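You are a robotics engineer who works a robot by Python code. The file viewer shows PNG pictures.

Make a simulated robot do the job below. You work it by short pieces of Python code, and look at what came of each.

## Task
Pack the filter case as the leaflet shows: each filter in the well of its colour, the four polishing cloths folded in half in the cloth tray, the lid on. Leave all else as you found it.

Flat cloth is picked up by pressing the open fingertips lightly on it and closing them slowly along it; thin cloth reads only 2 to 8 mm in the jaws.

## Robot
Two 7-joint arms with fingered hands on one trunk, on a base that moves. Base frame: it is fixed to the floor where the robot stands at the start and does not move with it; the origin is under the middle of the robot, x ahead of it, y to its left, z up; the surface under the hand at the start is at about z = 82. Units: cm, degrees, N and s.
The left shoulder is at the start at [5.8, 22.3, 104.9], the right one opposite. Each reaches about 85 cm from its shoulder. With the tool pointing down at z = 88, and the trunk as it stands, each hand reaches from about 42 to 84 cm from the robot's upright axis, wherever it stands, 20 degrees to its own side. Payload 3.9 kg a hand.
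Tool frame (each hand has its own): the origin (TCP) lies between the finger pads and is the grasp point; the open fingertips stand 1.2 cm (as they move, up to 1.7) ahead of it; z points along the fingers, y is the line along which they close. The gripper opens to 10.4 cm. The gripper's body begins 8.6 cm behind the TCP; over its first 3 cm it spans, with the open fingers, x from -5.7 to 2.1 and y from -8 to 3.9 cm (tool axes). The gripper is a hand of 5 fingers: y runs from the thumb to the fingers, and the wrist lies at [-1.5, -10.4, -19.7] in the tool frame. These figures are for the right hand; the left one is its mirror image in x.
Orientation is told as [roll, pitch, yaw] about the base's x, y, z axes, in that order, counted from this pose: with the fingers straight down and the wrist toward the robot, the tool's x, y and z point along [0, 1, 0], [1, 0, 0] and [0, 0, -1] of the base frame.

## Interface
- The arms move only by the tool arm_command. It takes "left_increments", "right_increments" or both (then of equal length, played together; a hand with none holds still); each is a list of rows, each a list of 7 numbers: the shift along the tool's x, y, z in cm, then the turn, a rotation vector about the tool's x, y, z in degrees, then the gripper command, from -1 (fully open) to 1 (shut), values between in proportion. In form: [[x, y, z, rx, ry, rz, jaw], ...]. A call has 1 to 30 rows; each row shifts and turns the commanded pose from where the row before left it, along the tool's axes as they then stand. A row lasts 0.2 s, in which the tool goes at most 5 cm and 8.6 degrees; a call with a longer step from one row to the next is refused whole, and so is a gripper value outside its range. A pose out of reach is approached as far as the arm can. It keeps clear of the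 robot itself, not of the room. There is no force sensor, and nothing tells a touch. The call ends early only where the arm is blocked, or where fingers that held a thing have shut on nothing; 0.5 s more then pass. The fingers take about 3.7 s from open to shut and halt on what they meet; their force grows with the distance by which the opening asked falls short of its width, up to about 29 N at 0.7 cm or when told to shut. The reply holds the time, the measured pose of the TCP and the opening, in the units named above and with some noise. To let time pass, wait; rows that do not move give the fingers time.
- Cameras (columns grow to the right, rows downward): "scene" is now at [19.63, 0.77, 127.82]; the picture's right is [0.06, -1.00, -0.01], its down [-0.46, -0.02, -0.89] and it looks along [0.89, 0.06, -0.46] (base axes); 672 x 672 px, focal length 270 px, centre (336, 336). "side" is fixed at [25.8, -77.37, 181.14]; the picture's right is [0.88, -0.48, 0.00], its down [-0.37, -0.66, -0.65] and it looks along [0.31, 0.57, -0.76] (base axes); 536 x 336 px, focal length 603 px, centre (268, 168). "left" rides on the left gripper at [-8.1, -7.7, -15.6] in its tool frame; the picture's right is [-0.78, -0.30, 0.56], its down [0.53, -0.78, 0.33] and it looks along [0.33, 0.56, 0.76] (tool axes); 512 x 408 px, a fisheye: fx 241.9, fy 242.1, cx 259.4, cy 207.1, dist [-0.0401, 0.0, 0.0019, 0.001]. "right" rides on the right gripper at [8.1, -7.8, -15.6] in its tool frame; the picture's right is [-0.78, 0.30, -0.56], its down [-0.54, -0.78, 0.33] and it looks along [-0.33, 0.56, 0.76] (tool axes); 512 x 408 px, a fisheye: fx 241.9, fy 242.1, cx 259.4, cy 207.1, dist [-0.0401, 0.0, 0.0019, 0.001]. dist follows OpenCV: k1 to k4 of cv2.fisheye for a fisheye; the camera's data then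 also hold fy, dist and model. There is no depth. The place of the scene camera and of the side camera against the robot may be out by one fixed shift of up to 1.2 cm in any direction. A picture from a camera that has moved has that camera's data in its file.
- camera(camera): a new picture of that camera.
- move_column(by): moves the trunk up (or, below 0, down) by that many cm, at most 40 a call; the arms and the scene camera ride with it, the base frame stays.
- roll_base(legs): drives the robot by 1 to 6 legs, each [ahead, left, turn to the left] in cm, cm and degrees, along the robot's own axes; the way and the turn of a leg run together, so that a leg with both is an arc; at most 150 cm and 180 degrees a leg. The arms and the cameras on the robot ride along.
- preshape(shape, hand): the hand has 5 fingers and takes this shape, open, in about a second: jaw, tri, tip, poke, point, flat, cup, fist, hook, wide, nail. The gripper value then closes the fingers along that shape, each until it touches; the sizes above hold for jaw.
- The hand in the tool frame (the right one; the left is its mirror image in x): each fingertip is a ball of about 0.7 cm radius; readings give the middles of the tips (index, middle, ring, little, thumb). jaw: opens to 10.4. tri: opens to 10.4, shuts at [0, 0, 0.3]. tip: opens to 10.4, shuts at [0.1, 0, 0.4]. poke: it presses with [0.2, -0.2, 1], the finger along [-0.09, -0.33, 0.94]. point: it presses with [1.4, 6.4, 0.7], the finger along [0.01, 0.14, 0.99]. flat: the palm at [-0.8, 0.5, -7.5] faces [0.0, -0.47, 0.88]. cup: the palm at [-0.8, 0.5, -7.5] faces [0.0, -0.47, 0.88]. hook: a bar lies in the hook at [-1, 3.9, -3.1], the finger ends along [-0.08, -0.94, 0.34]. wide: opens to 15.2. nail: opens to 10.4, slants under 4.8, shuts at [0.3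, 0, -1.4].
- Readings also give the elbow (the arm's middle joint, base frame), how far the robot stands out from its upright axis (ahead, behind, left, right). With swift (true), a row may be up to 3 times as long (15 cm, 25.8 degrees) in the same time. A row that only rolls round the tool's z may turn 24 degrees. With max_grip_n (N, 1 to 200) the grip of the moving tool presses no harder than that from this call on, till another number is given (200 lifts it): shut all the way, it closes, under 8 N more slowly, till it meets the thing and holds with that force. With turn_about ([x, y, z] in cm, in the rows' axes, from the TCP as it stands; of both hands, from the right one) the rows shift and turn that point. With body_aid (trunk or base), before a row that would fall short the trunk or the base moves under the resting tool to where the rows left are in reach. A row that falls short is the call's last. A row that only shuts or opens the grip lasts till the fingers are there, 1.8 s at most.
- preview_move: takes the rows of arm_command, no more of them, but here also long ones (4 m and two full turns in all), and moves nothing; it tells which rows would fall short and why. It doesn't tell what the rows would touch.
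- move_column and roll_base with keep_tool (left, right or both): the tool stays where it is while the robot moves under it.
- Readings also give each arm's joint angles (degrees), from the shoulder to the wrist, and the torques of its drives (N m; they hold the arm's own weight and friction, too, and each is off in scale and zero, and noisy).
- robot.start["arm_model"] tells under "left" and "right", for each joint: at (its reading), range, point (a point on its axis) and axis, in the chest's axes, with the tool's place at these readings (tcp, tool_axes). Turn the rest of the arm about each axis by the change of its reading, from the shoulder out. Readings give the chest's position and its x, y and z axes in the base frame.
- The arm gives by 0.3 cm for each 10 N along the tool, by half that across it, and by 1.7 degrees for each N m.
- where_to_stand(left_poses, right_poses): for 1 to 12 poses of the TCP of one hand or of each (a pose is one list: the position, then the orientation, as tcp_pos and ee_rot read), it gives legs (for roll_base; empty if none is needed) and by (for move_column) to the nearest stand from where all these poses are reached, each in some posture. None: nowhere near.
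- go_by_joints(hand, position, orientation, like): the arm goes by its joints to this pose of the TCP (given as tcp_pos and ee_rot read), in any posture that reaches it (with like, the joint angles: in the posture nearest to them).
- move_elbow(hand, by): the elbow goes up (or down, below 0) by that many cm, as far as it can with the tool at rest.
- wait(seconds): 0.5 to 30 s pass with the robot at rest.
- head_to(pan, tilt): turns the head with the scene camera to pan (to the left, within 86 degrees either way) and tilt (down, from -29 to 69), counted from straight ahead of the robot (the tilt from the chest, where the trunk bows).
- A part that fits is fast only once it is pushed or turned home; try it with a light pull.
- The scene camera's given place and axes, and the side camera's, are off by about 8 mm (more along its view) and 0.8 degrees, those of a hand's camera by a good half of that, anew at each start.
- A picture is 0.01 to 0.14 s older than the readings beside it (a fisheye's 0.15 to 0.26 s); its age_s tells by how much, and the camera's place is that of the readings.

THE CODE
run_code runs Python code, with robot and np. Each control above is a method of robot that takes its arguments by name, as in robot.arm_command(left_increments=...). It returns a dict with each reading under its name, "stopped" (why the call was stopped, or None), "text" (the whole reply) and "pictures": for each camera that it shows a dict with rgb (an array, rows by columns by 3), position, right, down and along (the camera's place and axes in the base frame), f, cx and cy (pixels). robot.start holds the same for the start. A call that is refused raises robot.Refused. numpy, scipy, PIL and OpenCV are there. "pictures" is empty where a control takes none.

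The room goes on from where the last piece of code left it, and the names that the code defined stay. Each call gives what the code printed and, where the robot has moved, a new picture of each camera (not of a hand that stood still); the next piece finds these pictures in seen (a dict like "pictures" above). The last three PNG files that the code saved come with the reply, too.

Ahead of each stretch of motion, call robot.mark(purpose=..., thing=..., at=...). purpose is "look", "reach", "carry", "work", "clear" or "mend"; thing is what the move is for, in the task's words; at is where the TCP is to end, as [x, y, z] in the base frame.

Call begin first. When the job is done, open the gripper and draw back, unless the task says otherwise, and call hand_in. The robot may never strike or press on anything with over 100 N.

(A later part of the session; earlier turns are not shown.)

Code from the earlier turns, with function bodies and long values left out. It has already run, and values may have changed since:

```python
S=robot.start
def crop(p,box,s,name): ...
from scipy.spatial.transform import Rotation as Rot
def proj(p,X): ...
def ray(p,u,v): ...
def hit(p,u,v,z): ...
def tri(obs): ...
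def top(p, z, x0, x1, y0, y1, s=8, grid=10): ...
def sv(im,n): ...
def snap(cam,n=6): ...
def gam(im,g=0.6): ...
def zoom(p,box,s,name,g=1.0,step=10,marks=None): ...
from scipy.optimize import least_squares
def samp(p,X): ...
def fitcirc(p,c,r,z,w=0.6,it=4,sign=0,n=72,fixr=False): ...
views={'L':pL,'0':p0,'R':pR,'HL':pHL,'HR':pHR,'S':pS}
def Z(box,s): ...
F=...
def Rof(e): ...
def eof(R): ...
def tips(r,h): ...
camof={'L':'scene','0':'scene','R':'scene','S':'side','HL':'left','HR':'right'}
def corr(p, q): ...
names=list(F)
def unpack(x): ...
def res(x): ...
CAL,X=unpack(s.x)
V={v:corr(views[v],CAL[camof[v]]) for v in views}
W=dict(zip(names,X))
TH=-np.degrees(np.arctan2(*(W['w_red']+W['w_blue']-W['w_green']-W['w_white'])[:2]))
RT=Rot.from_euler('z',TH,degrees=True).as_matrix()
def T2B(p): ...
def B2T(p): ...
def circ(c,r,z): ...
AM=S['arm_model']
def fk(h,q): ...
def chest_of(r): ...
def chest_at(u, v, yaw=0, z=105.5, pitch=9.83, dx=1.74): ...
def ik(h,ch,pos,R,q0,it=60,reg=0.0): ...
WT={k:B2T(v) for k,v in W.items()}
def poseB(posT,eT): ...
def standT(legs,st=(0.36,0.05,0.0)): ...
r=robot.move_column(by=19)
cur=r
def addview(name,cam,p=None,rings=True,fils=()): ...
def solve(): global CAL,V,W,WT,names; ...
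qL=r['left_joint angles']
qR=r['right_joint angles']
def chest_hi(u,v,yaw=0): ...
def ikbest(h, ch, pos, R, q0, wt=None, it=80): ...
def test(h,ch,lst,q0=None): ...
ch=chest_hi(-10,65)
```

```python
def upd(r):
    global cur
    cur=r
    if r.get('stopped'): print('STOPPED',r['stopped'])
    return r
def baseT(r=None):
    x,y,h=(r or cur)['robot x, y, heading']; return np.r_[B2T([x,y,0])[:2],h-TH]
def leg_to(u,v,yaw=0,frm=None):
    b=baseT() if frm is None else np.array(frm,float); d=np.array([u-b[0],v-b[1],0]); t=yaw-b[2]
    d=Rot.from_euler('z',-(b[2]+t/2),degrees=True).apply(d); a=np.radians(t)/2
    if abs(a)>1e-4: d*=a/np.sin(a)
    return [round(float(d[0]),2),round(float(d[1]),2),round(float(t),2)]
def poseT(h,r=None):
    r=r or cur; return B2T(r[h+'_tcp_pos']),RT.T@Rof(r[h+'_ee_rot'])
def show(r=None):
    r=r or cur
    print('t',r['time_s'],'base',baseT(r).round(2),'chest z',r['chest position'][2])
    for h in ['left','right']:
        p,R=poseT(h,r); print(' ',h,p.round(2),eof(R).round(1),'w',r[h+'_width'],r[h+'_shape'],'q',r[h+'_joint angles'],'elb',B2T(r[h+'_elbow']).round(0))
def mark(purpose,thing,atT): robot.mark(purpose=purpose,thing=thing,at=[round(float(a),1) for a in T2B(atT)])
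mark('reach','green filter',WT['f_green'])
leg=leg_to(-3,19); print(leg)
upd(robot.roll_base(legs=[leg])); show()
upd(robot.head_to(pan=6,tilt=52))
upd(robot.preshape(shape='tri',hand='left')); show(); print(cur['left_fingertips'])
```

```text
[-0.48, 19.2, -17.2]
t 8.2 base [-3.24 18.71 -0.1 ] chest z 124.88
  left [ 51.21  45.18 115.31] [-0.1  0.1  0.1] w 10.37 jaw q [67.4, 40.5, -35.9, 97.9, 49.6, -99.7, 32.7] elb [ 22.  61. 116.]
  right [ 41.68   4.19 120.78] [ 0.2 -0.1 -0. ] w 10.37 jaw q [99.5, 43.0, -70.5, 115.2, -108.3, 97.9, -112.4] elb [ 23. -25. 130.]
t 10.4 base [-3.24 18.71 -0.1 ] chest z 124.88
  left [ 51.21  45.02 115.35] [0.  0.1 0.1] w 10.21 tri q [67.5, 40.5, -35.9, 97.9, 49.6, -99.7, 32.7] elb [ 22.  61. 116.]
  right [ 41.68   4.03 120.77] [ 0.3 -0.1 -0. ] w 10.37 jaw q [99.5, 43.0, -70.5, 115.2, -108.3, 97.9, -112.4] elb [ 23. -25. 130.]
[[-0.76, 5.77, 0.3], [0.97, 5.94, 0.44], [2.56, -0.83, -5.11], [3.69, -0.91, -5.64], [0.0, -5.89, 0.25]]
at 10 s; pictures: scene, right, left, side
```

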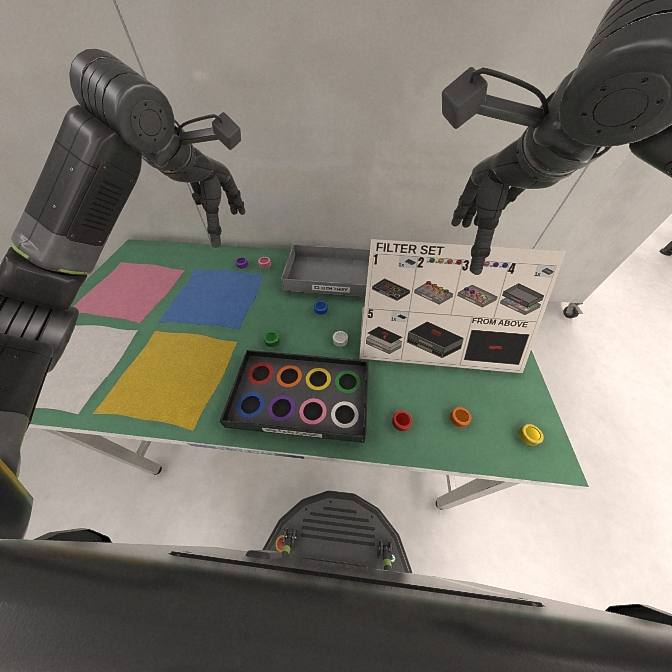

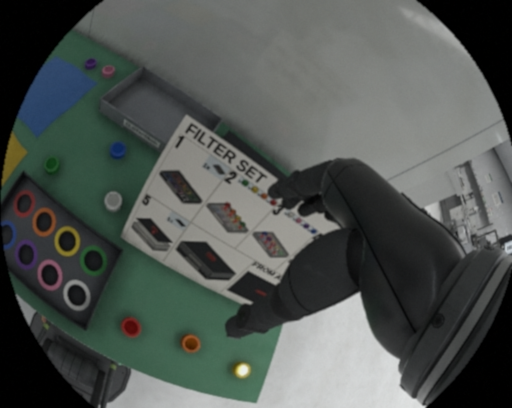

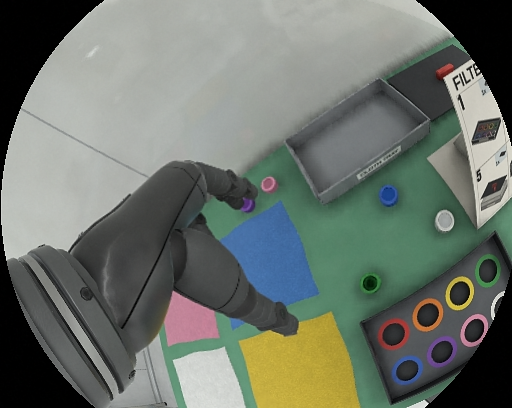

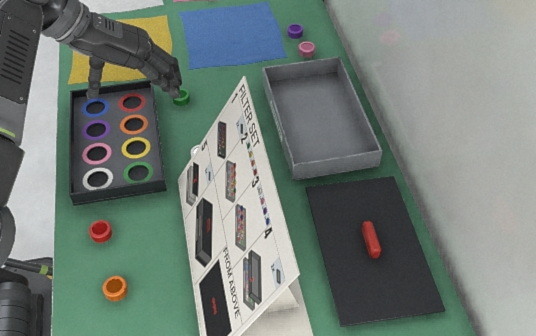

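```python
addview('C3','scene',fils=['red','orange','yellow','blue','white'])
addview('HL3','left',rings=['red','orange','yellow','green','blue','purple'],fils=['green','blue','white'])
addview('HR3','right',rings=['orange','yellow','green','purple','pink','white'],fils=['red','orange'])
addview('S3','side',fils=['red','orange'])
zoom(views['C3'],(210,240,400,450),6,'a.png',0.7)
```

```text
C3 red [0.   0.01] 2.18 0.024 72 True
C3 orange [0.02 0.  ] 2.19 0.027 72 True
C3 yellow [0.02 0.03] 2.2 0.034 72 True
C3 green [0.02 0.03] 2.18 0.034 72 True
C3 blue [-0.    0.01] 2.18 0.028 72 True
C3 purple [0.01 0.01] 2.19 0.019 72 True
C3 pink [0.03 0.02] 2.19 0.019 72 True
C3 white [0.02 0.03] 2.2 0.018 72 True
C3 f red [0.01 0.05] 1.47 0.033 72 True
C3 f orange [ 0.02 -0.01] 1.49 0.023 72 True
C3 f yellow [-0.01  0.12] 1.38 0.043 70 True
C3 f blue [ 0.04 -0.23] 1.64 0.068 72 False
C3 f white [-0.22 -0.06] 2.03 0.033 68 False
HL3 red [-0.01 -0.18] 2.2 0.02 72 True
HL3 orange [-0.04 -0.16] 2.21 0.021 72 True
HL3 yellow [-0.03 -0.19] 2.22 0.02 72 True
HL3 green [-0.05 -0.18] 2.22 0.019 72 True
HL3 blue [-0.04 -0.17] 2.21 0.023 72 True
HL3 purple [-0.05 -0.18] 2.2 0.027 72 True
HL3 f green [-0.07 -0.1 ] 1.45 0.026 72 True
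HL3 f blue [-0.01 -0.14] 1.47 0.028 72 True
HL3 f white [-0.05 -0.19] 1.53 0.025 72 True
HR3 orange [ 0.04 -0.04] 2.13 0.024 72 True
HR3 yellow [ 0.06 -0.03] 2.11 0.031 72 True
HR3 green [ 0.03 -0.01] 2.12 0.028 72 True
HR3 purple [ 0.03 -0.04] 2.13 0.023 72 True
HR3 pink [ 0.05 -0.04] 2.09 0.028 72 True
HR3 white [ 0.03 -0.02] 2.12 0.03 72 True
HR3 f red [0.04 0.02] 1.42 0.027 72 True
HR3 f orange [ 0.02 -0.  ] 1.41 0.032 72 True
S3 red [ 0.03 -0.02] 2.15 0.03 72 True
S3 orange [ 0.04 -0.06] 2.16 0.032 72 True
S3 yellow [ 0.04 -0.06] 2.17 0.022 72 True
S3 green [ 0.07 -0.09] 2.19 0.02 68 True
S3 blue [ 0.   -0.03] 2.17 0.023 72 True
S3 purple [ 0.05 -0.05] 2.16 0.03 72 True
S3 pink [ 0.05 -0.04] 2.16 0.025 72 True
S3 white [ 0.06 -0.07] 2.17 0.024 72 True
S3 f red [ 0.11 -0.08] 1.47 0.03 72 True
S3 f orange [ 0.15 -0.17] 1.46 0.019 72 True
at 10 s; pictures: a.png
```

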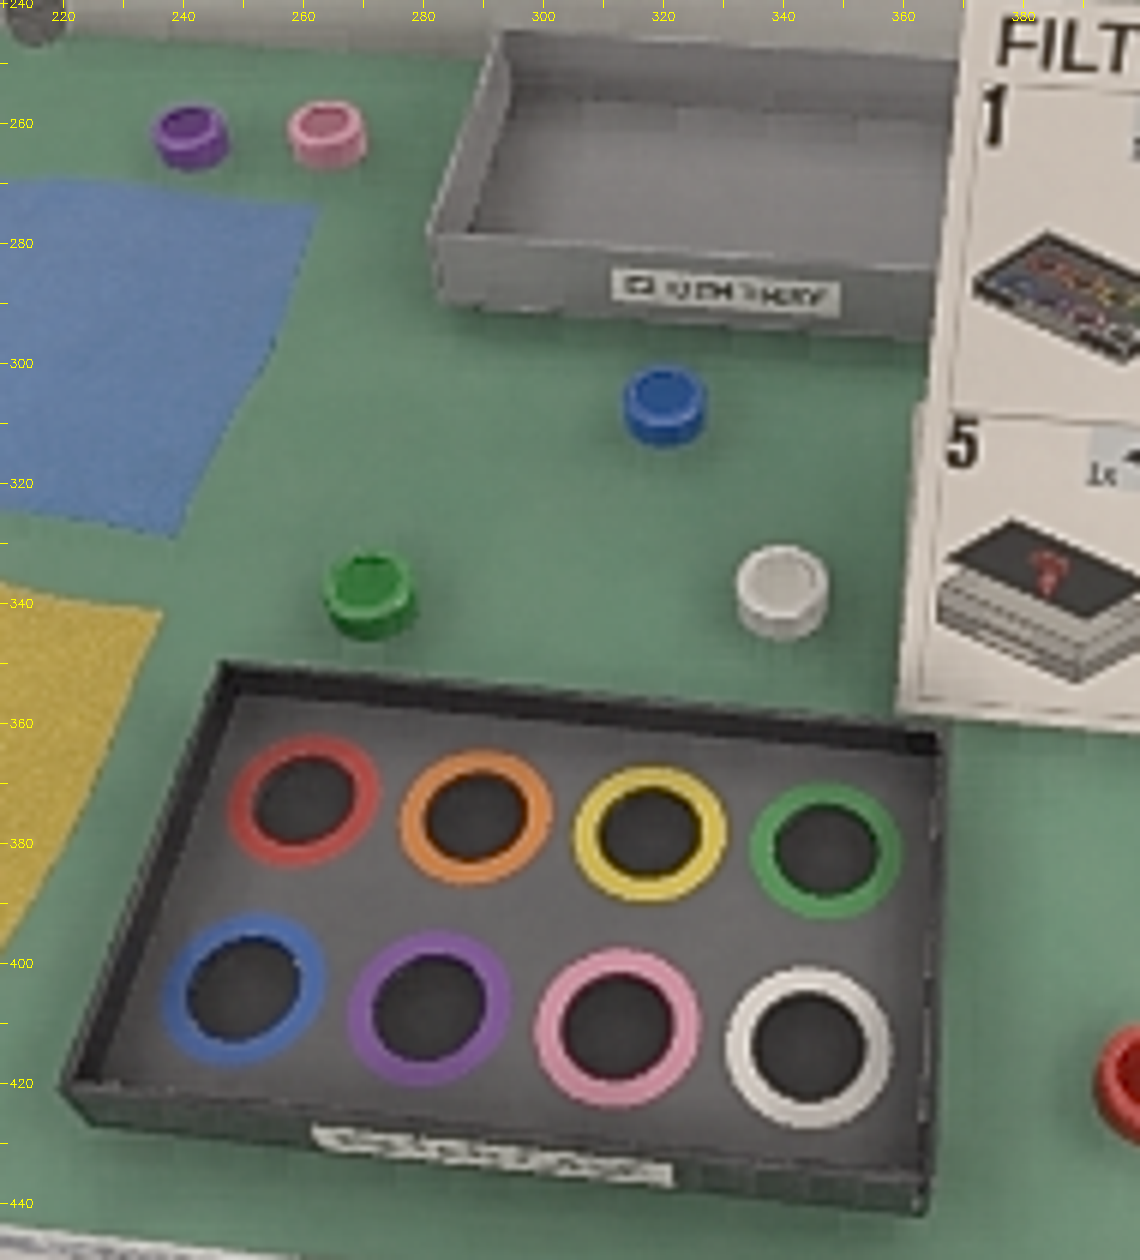

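```python
from scipy.spatial.transform import Slerp
solve()
GR={'left':-1.0,'right':-1.0}
def gw(w): return float(np.clip(1-2*w/10.4,-1,1))
def wp(p,e=None,w=None,v=20,r=4): return dict(p=np.array(p,float),R=(None if e is None else (Rof(e) if np.ndim(e)==1 else e)),w=w,v=v,r=r)
def plan(h,wps,start=None,acc=45,n=None,gfast=False):
    p0_,R0_=start or poseT(h)
    Ps=[p0_];Rs=[R0_];Gs=[GR[h]];Vs=[];Rr=[0]
    for w in wps:
        Ps.append(w['p']); Rs.append(Rs[-1] if w['R'] is None else w['R']); Gs.append(Gs[-1] if w['w'] is None else gw(w['w'])); Vs.append(w['v']); Rr.append(w['r'])
    Ps=np.array(Ps); m=len(Ps); L=np.linalg.norm(np.diff(Ps,axis=0),axis=1)+1e-6
    ss=np.linspace(0,m-1,200*(m-1)+1); i=np.minimum(ss.astype(int),m-2); f=ss-i
    X=Ps[i]+(Ps[i+1]-Ps[i])*f[:,None]
    for k in range(1,m-1):
        a=min(Rr[k]/L[k-1],.5); b=min(Rr[k]/L[k],.5)
        if a<=0 or b<=0: continue
        sel=(ss>=k-a)&(ss<=k+b); t=np.where(ss[sel]<k,(ss[sel]-(k-a))/a*.5,.5+(ss[sel]-k)/b*.5)[:,None]
        A=Ps[k]+(Ps[k-1]-Ps[k])*a; B=Ps[k]+(Ps[k+1]-Ps[k])*b
        X[sel]=(1-t)**2*A+2*t*(1-t)*Ps[k]+t**2*B
    sl=Slerp(np.arange(m),Rot.from_matrix(Rs)); RR=sl(ss)
    da=np.degrees((RR[:-1].inv()*RR[1:]).magnitude()); dp=np.linalg.norm(np.diff(X,axis=0),axis=1)
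    ds=np.maximum(np.maximum(dp,da*0.58),1e-5)
    vl=np.array(Vs,float)[i]; vl[0]=vl[-1]=0.5
    for k in range(1,len(vl)): vl[k]=min(vl[k],np.sqrt(vl[k-1]**2+2*acc*ds[k-1]))
    for k in range(len(vl)-2,-1,-1): vl[k]=min(vl[k],np.sqrt(vl[k+1]**2+2*acc*ds[k]))
    T=np.r_[0,np.cumsum(2*ds/(vl[1:]+vl[:-1]))]
    n=n or max(1,int(np.ceil(T[-1]/0.2)))
    sq=np.interp(np.linspace(0,T[-1],n+1)[1:],T,ss)
    Xq=np.stack([np.interp(sq,ss,X[:,c]) for c in range(3)],1); Rq=sl(np.clip(sq,0,m-1)).as_matrix()
    iq=np.clip(np.ceil(sq-1e-9).astype(int),1,m-1); Gq=np.array(Gs)[iq]
    return torows(p0_,R0_,Xq,Rq,Gq)
def torows(p,R,Xq,Rq,Gq):
    rows=[]
    for x,Rn,g in zip(Xq,Rq,Gq):
        rows.append([float(a) for a in np.r_[R.T@(x-p),Rot.from_matrix(R.T@Rn).as_rotvec(degrees=True),g].round(4)]); p,R=x,Rn
    return rows
def run(left=None,right=None,**kw):
    n=max(len(left or []),len(right or []))
    def pad(h,a): return a+[[0,0,0,0,0,0,a[-1][6]]]*(n-len(a))
    if left: left=pad('left',left)
    if right: right=pad('right',right)
    for k in range(0,n,30):
        a={}
        if left: a['left_increments']=left[k:k+30]
        if right: a['right_increments']=right[k:k+30]
        r=upd(robot.arm_command(**a,**kw))
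        if left: GR['left']=a['left_increments'][-1][6]
        if right: GR['right']=a['right_increments'][-1][6]
        if r.get('stopped'): print(r['text'][:600]); break
    return r
def go(h,wps,**kw): return run(**{h:plan(h,wps)},**kw)
def grip(h,w,n=1,**kw): return run(**{h:[[0,0,0,0,0,0,gw(w)]]*n},**kw)
def prev(left=None,right=None):
    a={}
    if left: a['left_increments']=left[:30]
    if right: a['right_increments']=right[:30]
    print(robot.preview_move(**a)['text'])
f=WT['f_green']; print(f)
rows=plan('left',[wp([f[0],f[1],88.5],[0,0,0],w=5.8)])
print(len(rows)); prev(left=rows)
mark('reach','green filter',[f[0],f[1],84.2])
run(left=rows); show(); print(cur['left_fingertips'])
```

```text
58.60630339419302 481
scene [ 0.52  0.18  0.64  0.45  0.29 -0.12 -0.3   0.4  -0.05]
side [ 0.06 -0.15  0.43 -0.2   0.04  0.18]
left [-0.15 -0.05  0.5  -0.03  0.26 -0.28]
right [-0.24  0.03  0.89 -0.46 -0.31  0.05]
[48.84384706 41.79611968 84.05498764]
9
every row is in reach
left fingertips at the last pose, as now bent (base frame): [[64.2, 23.0, 88.3], [64.8, 24.6, 88.2], [58.9, 28.1, 93.7], [59.1, 29.3, 94.2], [53.3, 27.2, 88.4]]
t 13.3 base [-3.24 18.71 -0.1 ] chest z 124.88
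  left [48.71 41.76 88.68] [0.  0.1 0.1] w 5.69 tri q [36.3, 40.7, -44.3, 99.8, 28.9, -70.7, 42.2] elb [ 14.  61. 105.]
  right [ 41.67   4.02 120.77] [ 0.3 -0.1 -0. ] w 10.37 jaw q [99.5, 43.0, -70.5, 115.1, -108.3, 97.9, -112.4] elb [ 23. -25. 130.]
[[-0.89, 3.61, 0.38], [0.83, 3.65, 0.37], [2.55, -0.7, -5.56], [3.68, -0.87, -6.01], [-0.01, -3.68, 0.27]]
at 13 s; pictures: scene, left, side
```

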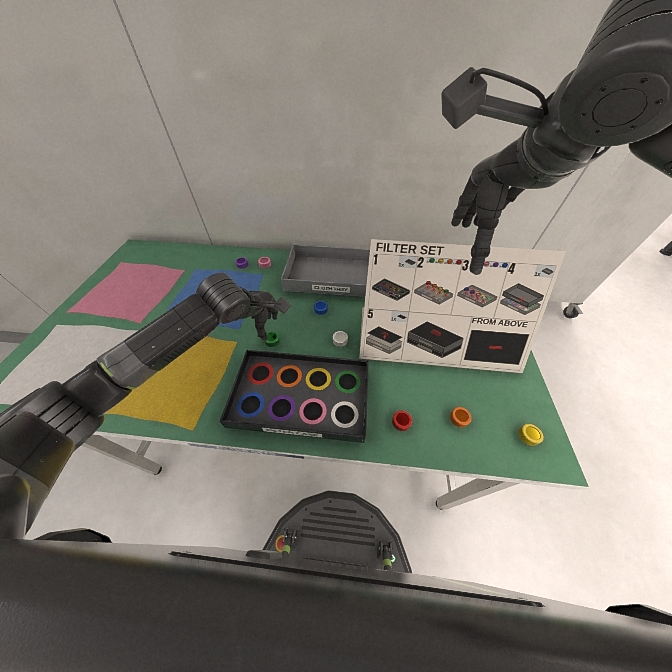

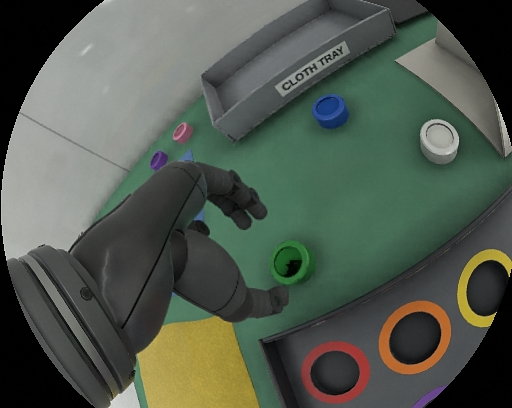

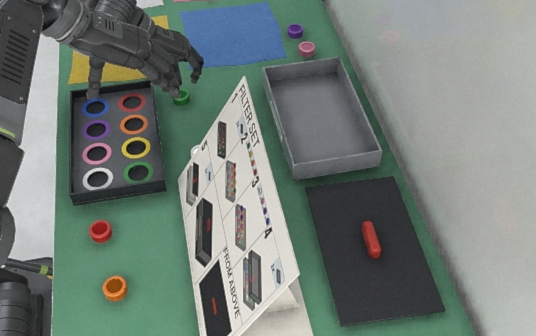

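```python
addview('HL4','left',rings=['red','orange'],fils=['green','blue','white'])
solve()
for n in ['f_green','f_blue','f_white','w_green','w_red','yFR']: print(n,WT[n].round(2))
p=V['HL4']; tl=tips(cur,'left')
def ballc(p,X,r=0.7):
    d=X-p['position']; d/=np.linalg.norm(d); a=np.cross(d,[0,0,1.]); a/=np.linalg.norm(a); b=np.cross(d,a); t=np.linspace(0,2*np.pi,30)[:,None]
    return proj(p,X+r*(a*np.cos(t)+b*np.sin(t)))
zoom(p,(200,160,360,340),6,'a.png',0.6,marks=[ballc(p,tl[i]) for i in (0,1,4)]+[proj(p,circ(W['f_green'],1.47,W['f_green'][2])),proj(p,circ(W['f_green'],2.05,W['f_green'][2]-2)[25:45])])
zoom(p,(190,0,512,190),4,'b.png',0.6)
```

```text
HL4 red [-0.14  0.02] 2.22 0.014 72 True
HL4 orange [-0.15 -0.01] 2.23 0.009 72 True
HL4 f green [-0.05  0.09] 1.5 0.016 72 True
HL4 f blue [ 0.08 -0.03] 1.52 0.021 71 True
HL4 f white [-0.1  -0.08] 1.52 0.018 45 True
68.28162494974308 491
scene [ 0.53  0.18  0.64  0.44  0.28 -0.12 -0.28  0.47 -0.07]
side [ 0.08 -0.15  0.57 -0.19  0.01  0.19]
left [-0.22 -0.07  0.62 -0.11  0.35 -0.24]
right [-0.28 -0.01  0.89 -0.48 -0.34  0.06]
f_green [48.84 41.9  84.04]
f_blue [62.3  30.02 84.05]
f_white [51.01 22.91 84.05]
w_green [37.41 19.82 83.71]
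w_red [37.41 41.74 83.71]
yFR [22.3  53.25 82.12]
at 13 s; pictures: a.png, b.png
```

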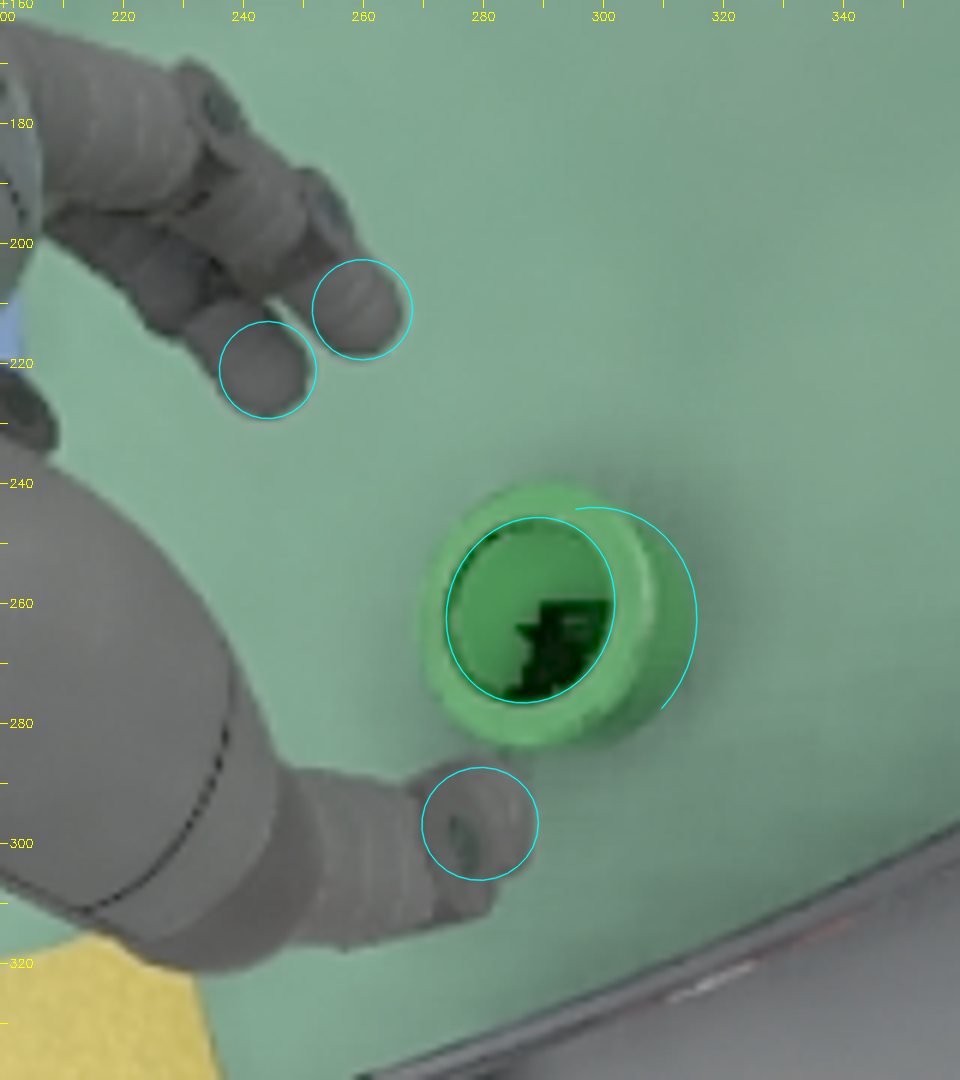

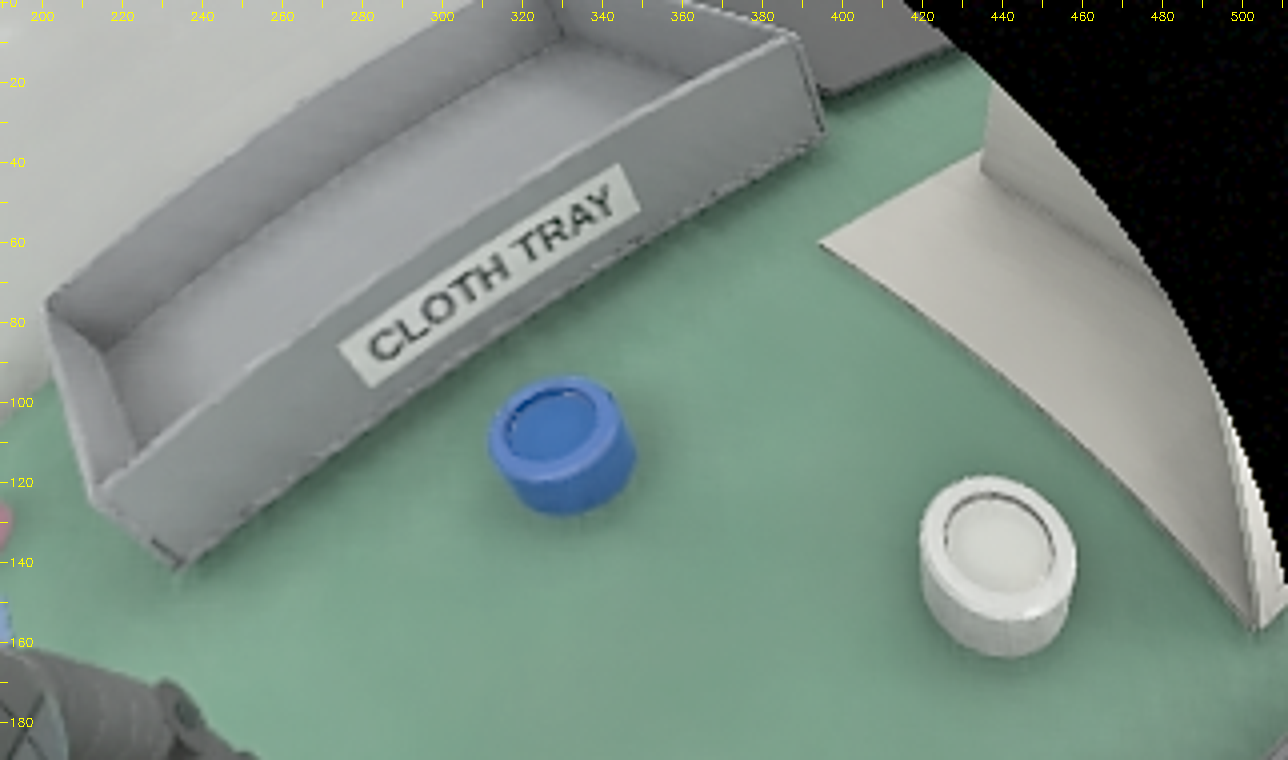

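```python
f=WT['f_green']
mark('reach','green filter',[f[0],f[1],83.6])
rows=plan('left',[wp([f[0],f[1],83.6],[0,0,0],v=8)])
run(left=rows); show()
grip('left',0,1,max_grip_n=10); show(); print(cur['left_fingertips'])
p=corr(snap('left',3),CAL['left']); tl=tips(cur,'left')
zoom(p,(190,170,330,310),6,'a.png',0.6,marks=[ballc(p,tl[i]) for i in (0,1,4)]+[proj(p,circ(W['f_green'],1.5,W['f_green'][2]))])
```

```text
t 14.6 base [-3.24 18.71 -0.1 ] chest z 124.88
  left [48.83 41.88 83.52] [0.  0.1 0.1] w 5.69 tri q [32.8, 38.6, -45.6, 93.8, 25.1, -63.6, 42.0] elb [ 13.  60. 103.]
  right [ 41.68   4.01 120.77] [ 0.3 -0.1 -0. ] w 10.37 jaw q [99.5, 43.0, -70.5, 115.1, -108.3, 97.9, -112.4] elb [ 23. -25. 130.]
t 16.4 base [-3.24 18.71 -0.1 ] chest z 124.88
  left [48.85 41.93 83.58] [0.  0.1 0.1] w 3.62 tri q [32.8, 38.6, -45.5, 93.9, 25.2, -63.7, 42.0] elb [ 13.  60. 103.]
  right [ 41.68   4.03 120.77] [ 0.3 -0.1 -0. ] w 10.37 jaw q [99.5, 43.0, -70.5, 115.1, -108.3, 97.9, -112.4] elb [ 23. -25. 130.]
[[-0.8, 2.36, 0.48], [0.9, 2.35, 0.43], [2.54, -0.72, -6.06], [3.6, -0.62, -6.61], [0.02, -2.67, 0.23]]
at 16 s; pictures: scene, left, side, a.png
```

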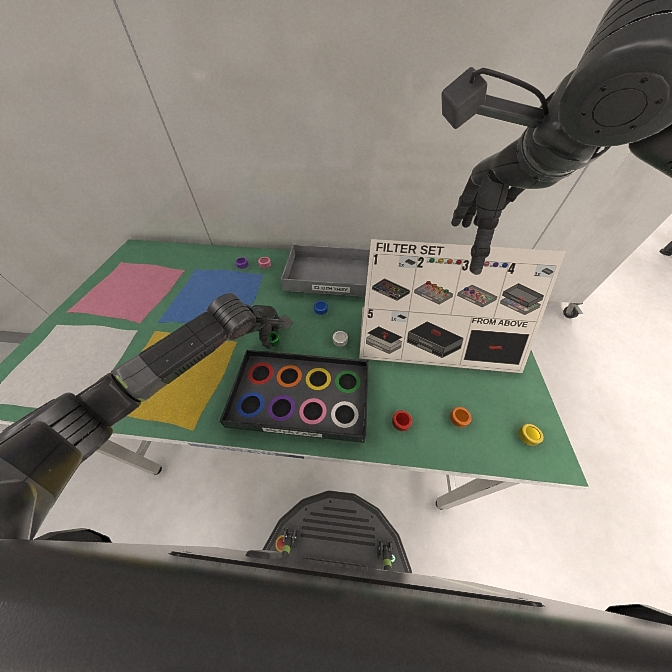

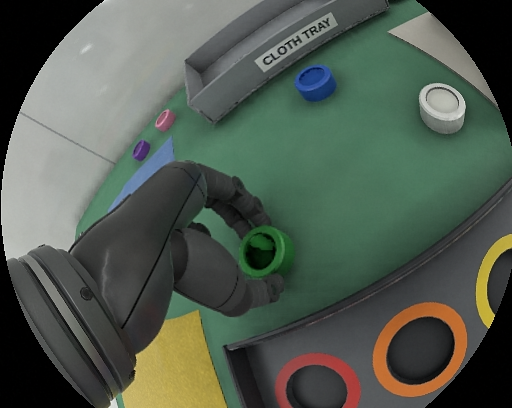

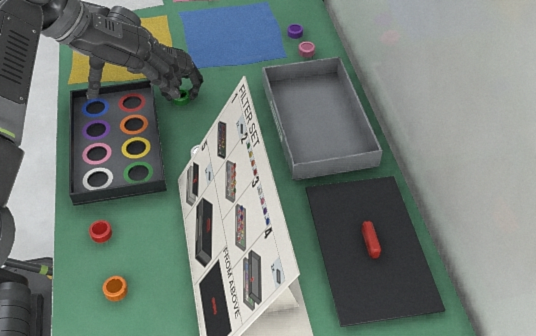

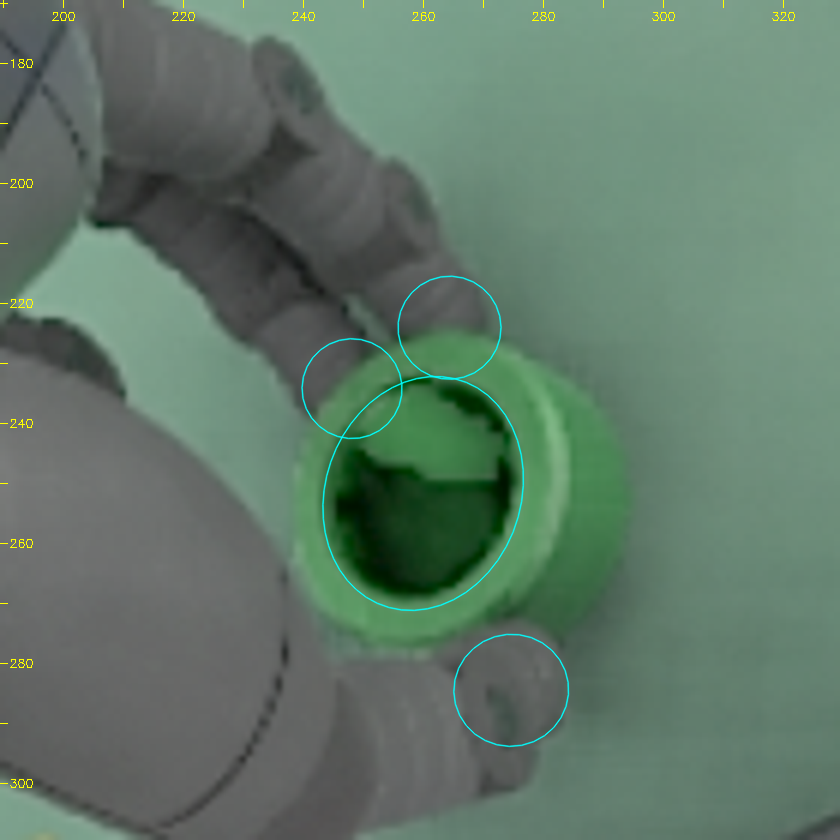

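```python
def inhand(h):
    t=np.array(cur[h+'_fingertips'])[[0,1,4]]
    s=least_squares(lambda q:np.hypot(*(t[:,:2]-q[:2]).T)-2.6,[0,0]); return s.x
def check(h,k,ztop,name='a.png',wk=None):
    p=corr(snap(h,4),CAL[h]); tp,R=poseT(h); tb=np.array(cur[h+'_tcp_pos']); out={}
    for kk in ['red','orange','yellow','green','blue','purple','pink','white']:
        X=W['w_'+kk]
        try: c,rr,e,n=fitcirc(p,X,3.1,X[2],w=.35,it=3)
        except Exception: continue
        if n>25 and e<.04 and abs(rr-3.1)<.12: out[kk]=B2T([*(c-X[:2]),0])[:2]; print('  ring',kk,out[kk].round(2),round(rr,2),round(e,3),n)
    c,rr,e,n=fitcirc(p,tb,1.48,ztop,w=.3); c2,r2,e2,n2=fitcirc(p,tb,2.0,ztop-.15,w=.25)
    print('  filter-tcp',B2T([*(c-tb[:2]),0])[:2].round(2),round(rr,2),round(e,3),n,'outer',B2T([*(c2-tb[:2]),0])[:2].round(2),round(r2,2),round(e2,3),'tips',inhand(h).round(2),'tcp-well',(tp-WT['w_'+k]).round(2))
    X=W['w_'+k]; uv=proj(p,(tb+X)/2).round().astype(int)
    zoom(p,(uv[0]-70,uv[1]-65,uv[0]+70,uv[1]+65),6,name,0.6,marks=[proj(p,circ(X,2.21,X[2])),proj(p,circ(tb,1.48,ztop)),proj(p,circ(tb,2.0,ztop-1.9))])
    return p
f=WT['f_green']; w=WT['w_green']
mark('carry','green filter',[w[0],w[1],85.0])
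go('left',[wp([f[0],f[1],89.5],w=0,v=12,r=2.5),wp([w[0],w[1],89.5],[0,0,-8],r=3),wp([w[0],w[1],86.0],v=10)]); show()
check('left','green',poseT('left')[0][2]+0.47);
```

```text
t 19.7 base [-3.24 18.71 -0.1 ] chest z 124.9
  left [37.32 19.78 85.95] [-0.2 -0.2 -8.4] w 3.53 tri q [32.2, 18.9, -61.9, 110.1, 6.8, -86.4, 56.8] elb [15. 50. 99.]
  right [ 41.69   3.91 120.75] [ 0.3 -0.1 -0. ] w 10.37 jaw q [99.4, 43.0, -70.5, 115.1, -108.4, 97.8, -112.4] elb [ 23. -25. 130.]
  ring red [ 0.09 -0.27] 3.09 0.021 39
  ring orange [ 0.05 -0.17] 3.07 0.024 72
  ring yellow [ 0.04 -0.1 ] 3.07 0.013 30
  ring green [0.08 0.03] 3.13 0.036 64
  ring blue [ 0.11 -0.17] 3.03 0.037 42
  ring purple [ 0.11 -0.1 ] 3.04 0.021 49
  ring pink [ 0.1  -0.08] 3.08 0.011 64
  ring white [ 0.1  -0.03] 3.08 0.01 72
  filter-tcp [ 0.   -0.04] 1.46 0.017 70 outer [ 0.01 -0.06] 2.06 0.031 tips [ 0.09 -0.06] tcp-well [-0.09 -0.04  2.24]
at 20 s; pictures: scene, left, side, a.png
```

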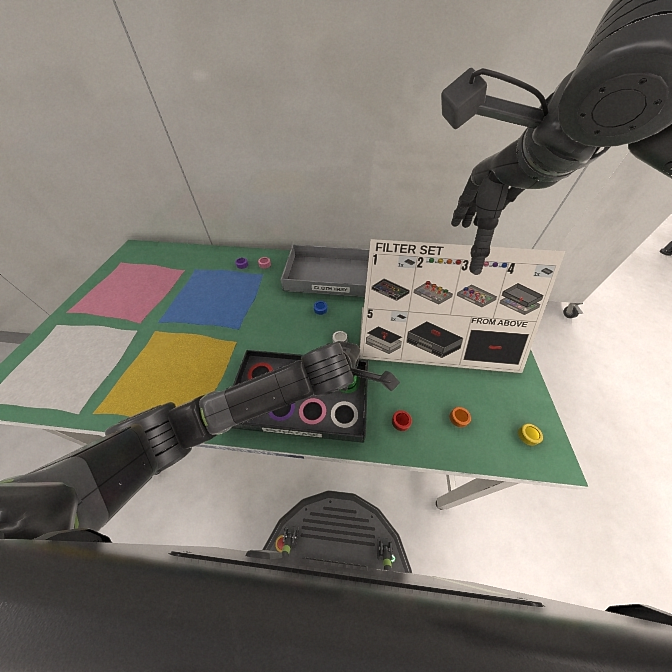

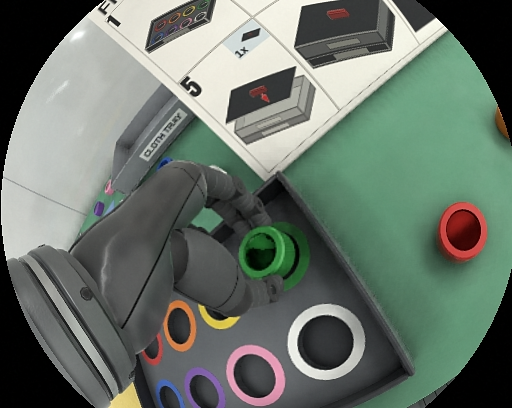

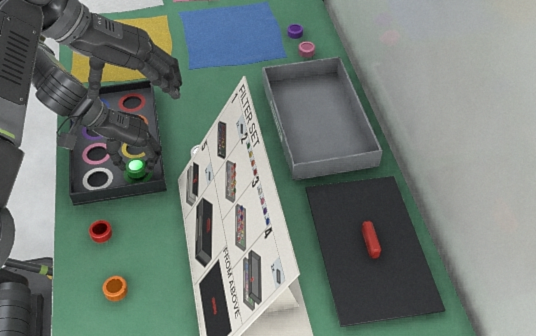

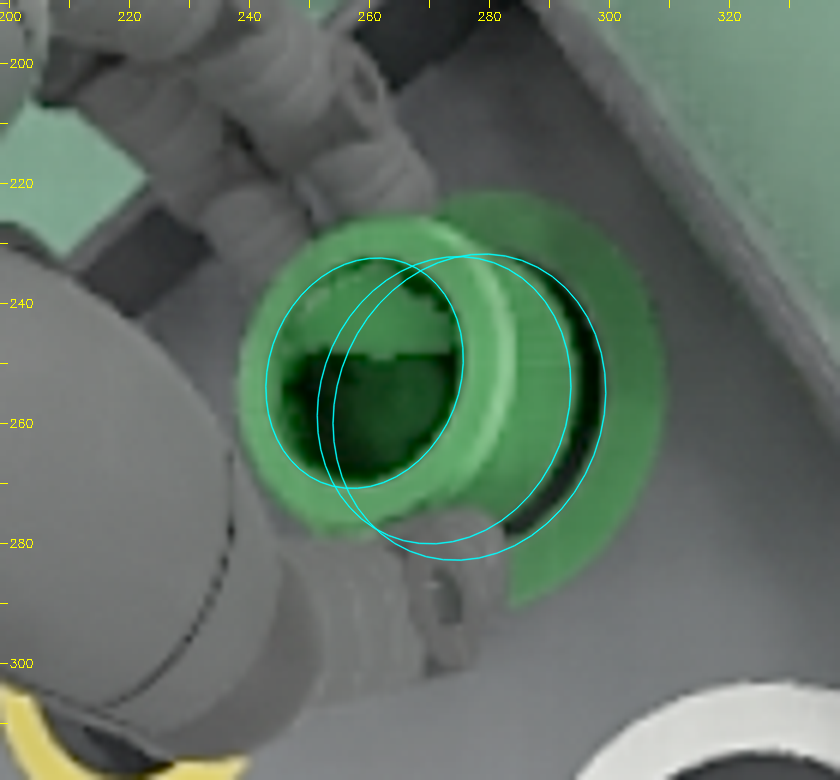

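```python
w=WT['w_green']
mark('carry','green filter',[w[0],w[1],84.9])
go('left',[wp([w[0]+.08,w[1]+.04,84.9],[0,0,-8],v=4)]); show()
mark('clear','green filter',[w[0],w[1],84.9])
grip('left',5.2,1); show()
def seated(h,k,name='a.png'):
    p=corr(snap(h,4),CAL[h]); X=W['w_'+k]
    c,rr,e,n=fitcirc(p,X,1.48,84.75,w=.3); print('  seated?',k,B2T([*(c-X[:2]),0])[:2].round(2),round(rr,2),round(e,3),n)
    uv=proj(p,X).round().astype(int)
    zoom(p,(uv[0]-70,uv[1]-65,uv[0]+70,uv[1]+65),5,name,0.6,marks=[proj(p,circ(X,1.48,84.75))])
seated('left','green')
```

```text
t 20.5 base [-3.24 18.71 -0.1 ] chest z 124.9
  left [37.47 19.92 84.89] [ 0.3  0.  -8. ] w 3.52 tri q [31.6, 18.7, -62.2, 108.5, 5.9, -85.3, 57.0] elb [15. 50. 98.]
  right [ 41.67   3.92 120.76] [ 0.3 -0.1 -0. ] w 10.37 jaw q [99.4, 43.0, -70.5, 115.1, -108.4, 97.8, -112.4] elb [ 23. -25. 130.]
t 22.2 base [-3.25 18.71 -0.1 ] chest z 124.9
  left [37.1  19.98 84.89] [ 0.4  0.  -7.9] w 5.17 tri q [31.4, 18.8, -62.4, 108.8, 5.6, -85.6, 57.2] elb [15. 50. 98.]
  right [ 41.5    3.96 120.83] [ 0.3 -0.2 -0. ] w 10.37 jaw q [99.4, 43.0, -70.5, 115.1, -108.4, 97.8, -112.4] elb [ 23. -25. 130.]
  seated? green [ 0.11 -0.22] 1.42 0.07 59
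at 23 s; pictures: scene, left, side, a.png
```

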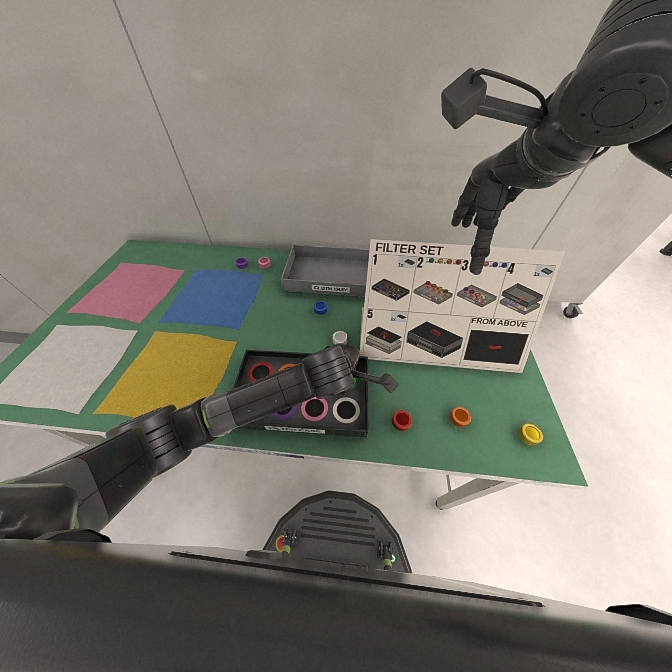

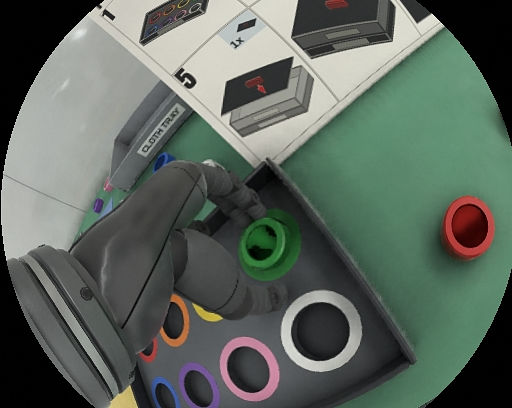

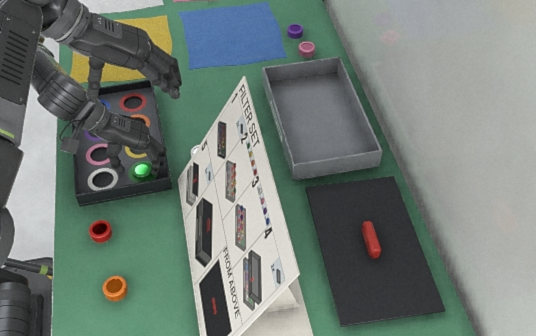

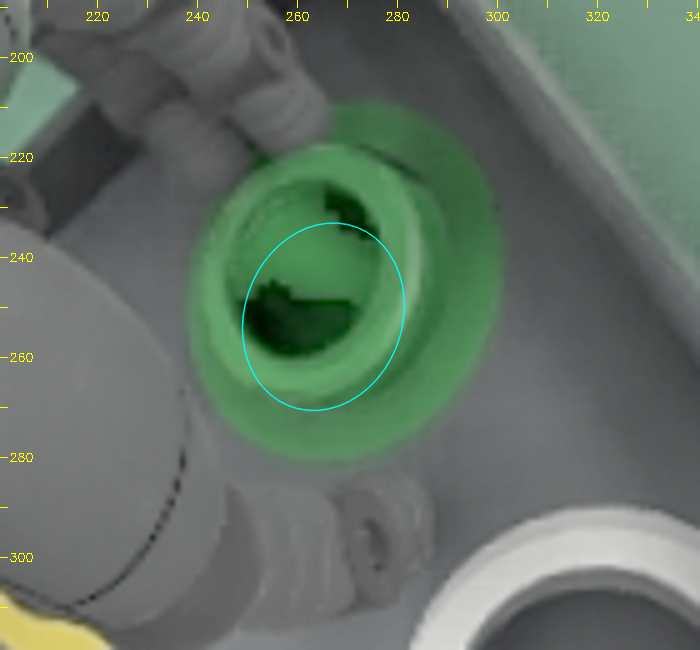

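```python
pS_=corr(snap('side'),CAL['side']); pH_=corr(snap('left'),CAL['left']); pC_=corr(snap('scene'),CAL['scene'])
for nm,p,ks in [('H',pH_,['white','pink','purple','orange']),('S',pS_,['white','pink','red']),('C',pC_,['white','pink','red'])]:
    for k in ks:
        X=W['w_'+k]+T2B([0.8,0,0]); c,rr,e,n=fitcirc(p,X,2.2,X[2],sign=1,w=.8,it=5); print(nm,k,(B2T([*c,0])-WT['w_'+k])[:2].round(2),round(rr,2),round(e,3),n)
tl=tips(cur,'left')
zoom(pS_,(100,125,190,205),11,'a.png',0.5,marks=[ballc(pS_,tl[i]) for i in (0,1,4)])
zoom(pH_,(180,140,320,320),6,'b.png',0.5,marks=[ballc(pH_,tl[i]) for i in (0,1,4)])
print(cur['left_fingertips'],cur['left_joint torques'])
```

```text
H white [ 1.15 -0.35] 2.22 0.007 72
H pink [ 0.9 -0.4] 2.21 0.012 72
H purple [ 0.65 -0.48] 2.19 0.018 59
H orange [ 0.6  -0.22] 2.19 0.012 52
S white [ 1.04 -0.34] 2.17 0.026 72
S pink [ 0.77 -0.35] 2.17 0.036 55
S red [ 0.23 -0.04] 2.16 0.027 72
C white [ 1.06 -0.33] 2.19 0.021 72
C pink [ 0.76 -0.32] 2.19 0.019 72
C red [0.25 0.  ] 2.16 0.039 67
[[-0.96, 3.37, 0.44], [0.92, 3.35, 0.43], [2.52, -0.82, -5.77], [3.6, -0.86, -6.32], [-0.01, -3.37, 0.25]] [13.87, -1.24, 5.78, 2.75, -1.58, 1.42, 0.16]
at 23 s; pictures: a.png, b.png
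```

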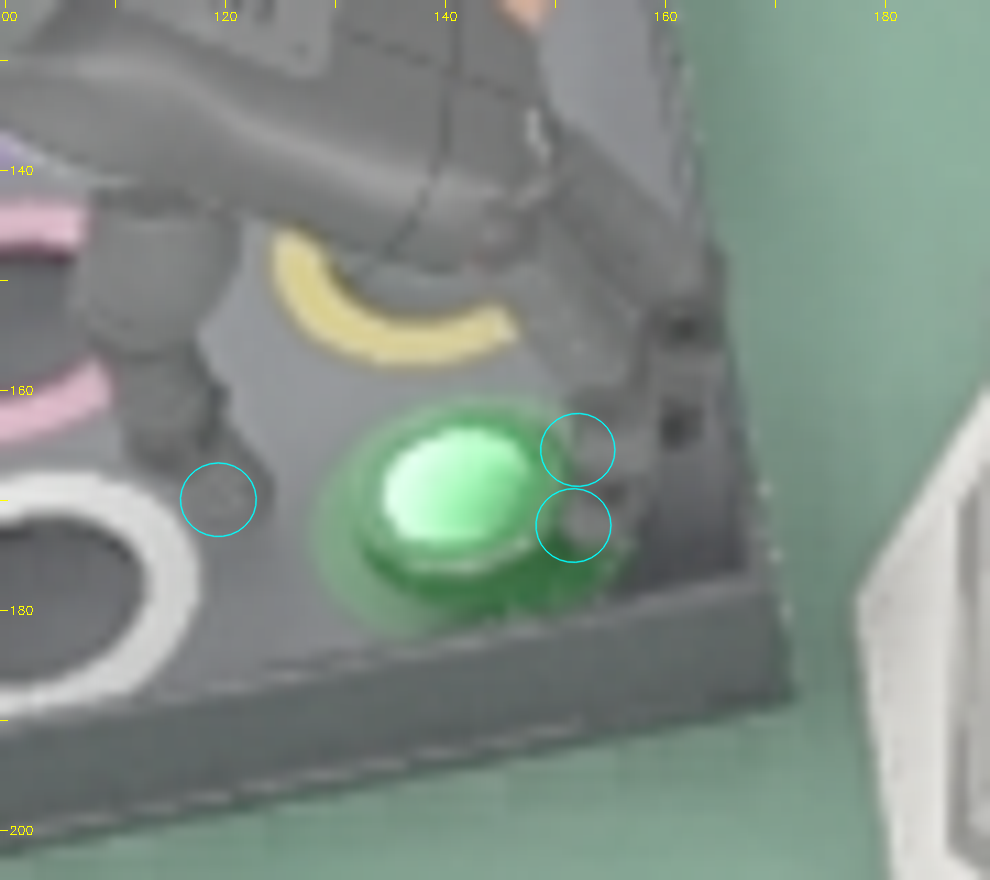

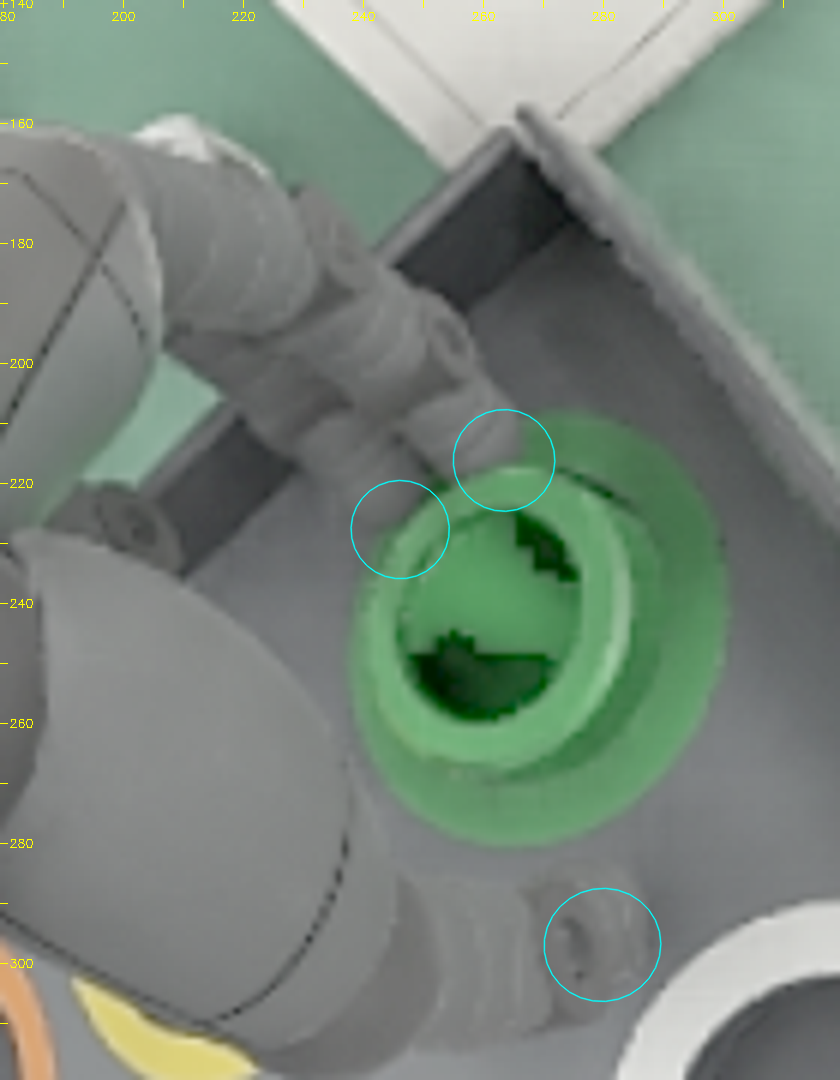

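```python
r=robot.camera(camera='left'); print(r['text'])
print(S['left_joint torques'])
```

```text
taken
[14.68, 2.02, 5.82, -0.98, -0.41, 0.74, 0.1]
at 23 s; pictures: none, as the robot has not moved
```

```python
p=r['pictures']['left']
pp=views['HL4']
def tool_from_cam(p,h):
    p0=S['pictures'][h]; M0=np.stack([p0['right'],p0['down'],p0['along']],1); Rt0=Rof(S[h+'_ee_rot']); 
    Rc=Rt0.T@M0; tc=Rt0.T@(p0['position']-np.array(S[h+'_tcp_pos']))
    M=np.stack([p['right'],p['down'],p['along']],1); Rt=M@Rc.T; u,_,vt=np.linalg.svd(Rt); Rt=u@vt
    return B2T(p['position']-Rt@tc),RT.T@Rt
for h in ['left','right']:
    a,R=tool_from_cam(robot.camera(camera=h)['pictures'][h],h); print(a.round(2),eof(R).round(1))
print(cur['chest position'],cur['chest axes'])
# height of the ring from the three present views
obs=[]
for p in (pH_,pS_,pC_):
    c,rr,e,n=fitcirc(p,W['w_white']+T2B([1.1,-.35,0]),2.2,W['w_white'][2],sign=1); obs.append((p,*proj(p,[*c,W['w_white'][2]])))
X,e=tri(obs); print(B2T(X),e)
zoom(pS_,(55,75,200,215),7,'a.png',0.5)
```

```text
[37.42 19.96 84.9 ] [ 0.5 -0.1 -7.9]
[ 41.66   3.94 120.79] [ 0.3 -0.1 -0.1]
[-0.51, 19.64, 124.9] [[0.9556, -0.2947, -0.0033], [0.2947, 0.9556, 0.0004], [0.0031, -0.0014, 1.0]]
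[30.07796438 19.48688189 83.7009553 ] [array([0.3, 0.8]), array([0.2, 0. ]), array([ 0. , -0.1])]
at 23 s; pictures: a.png
```

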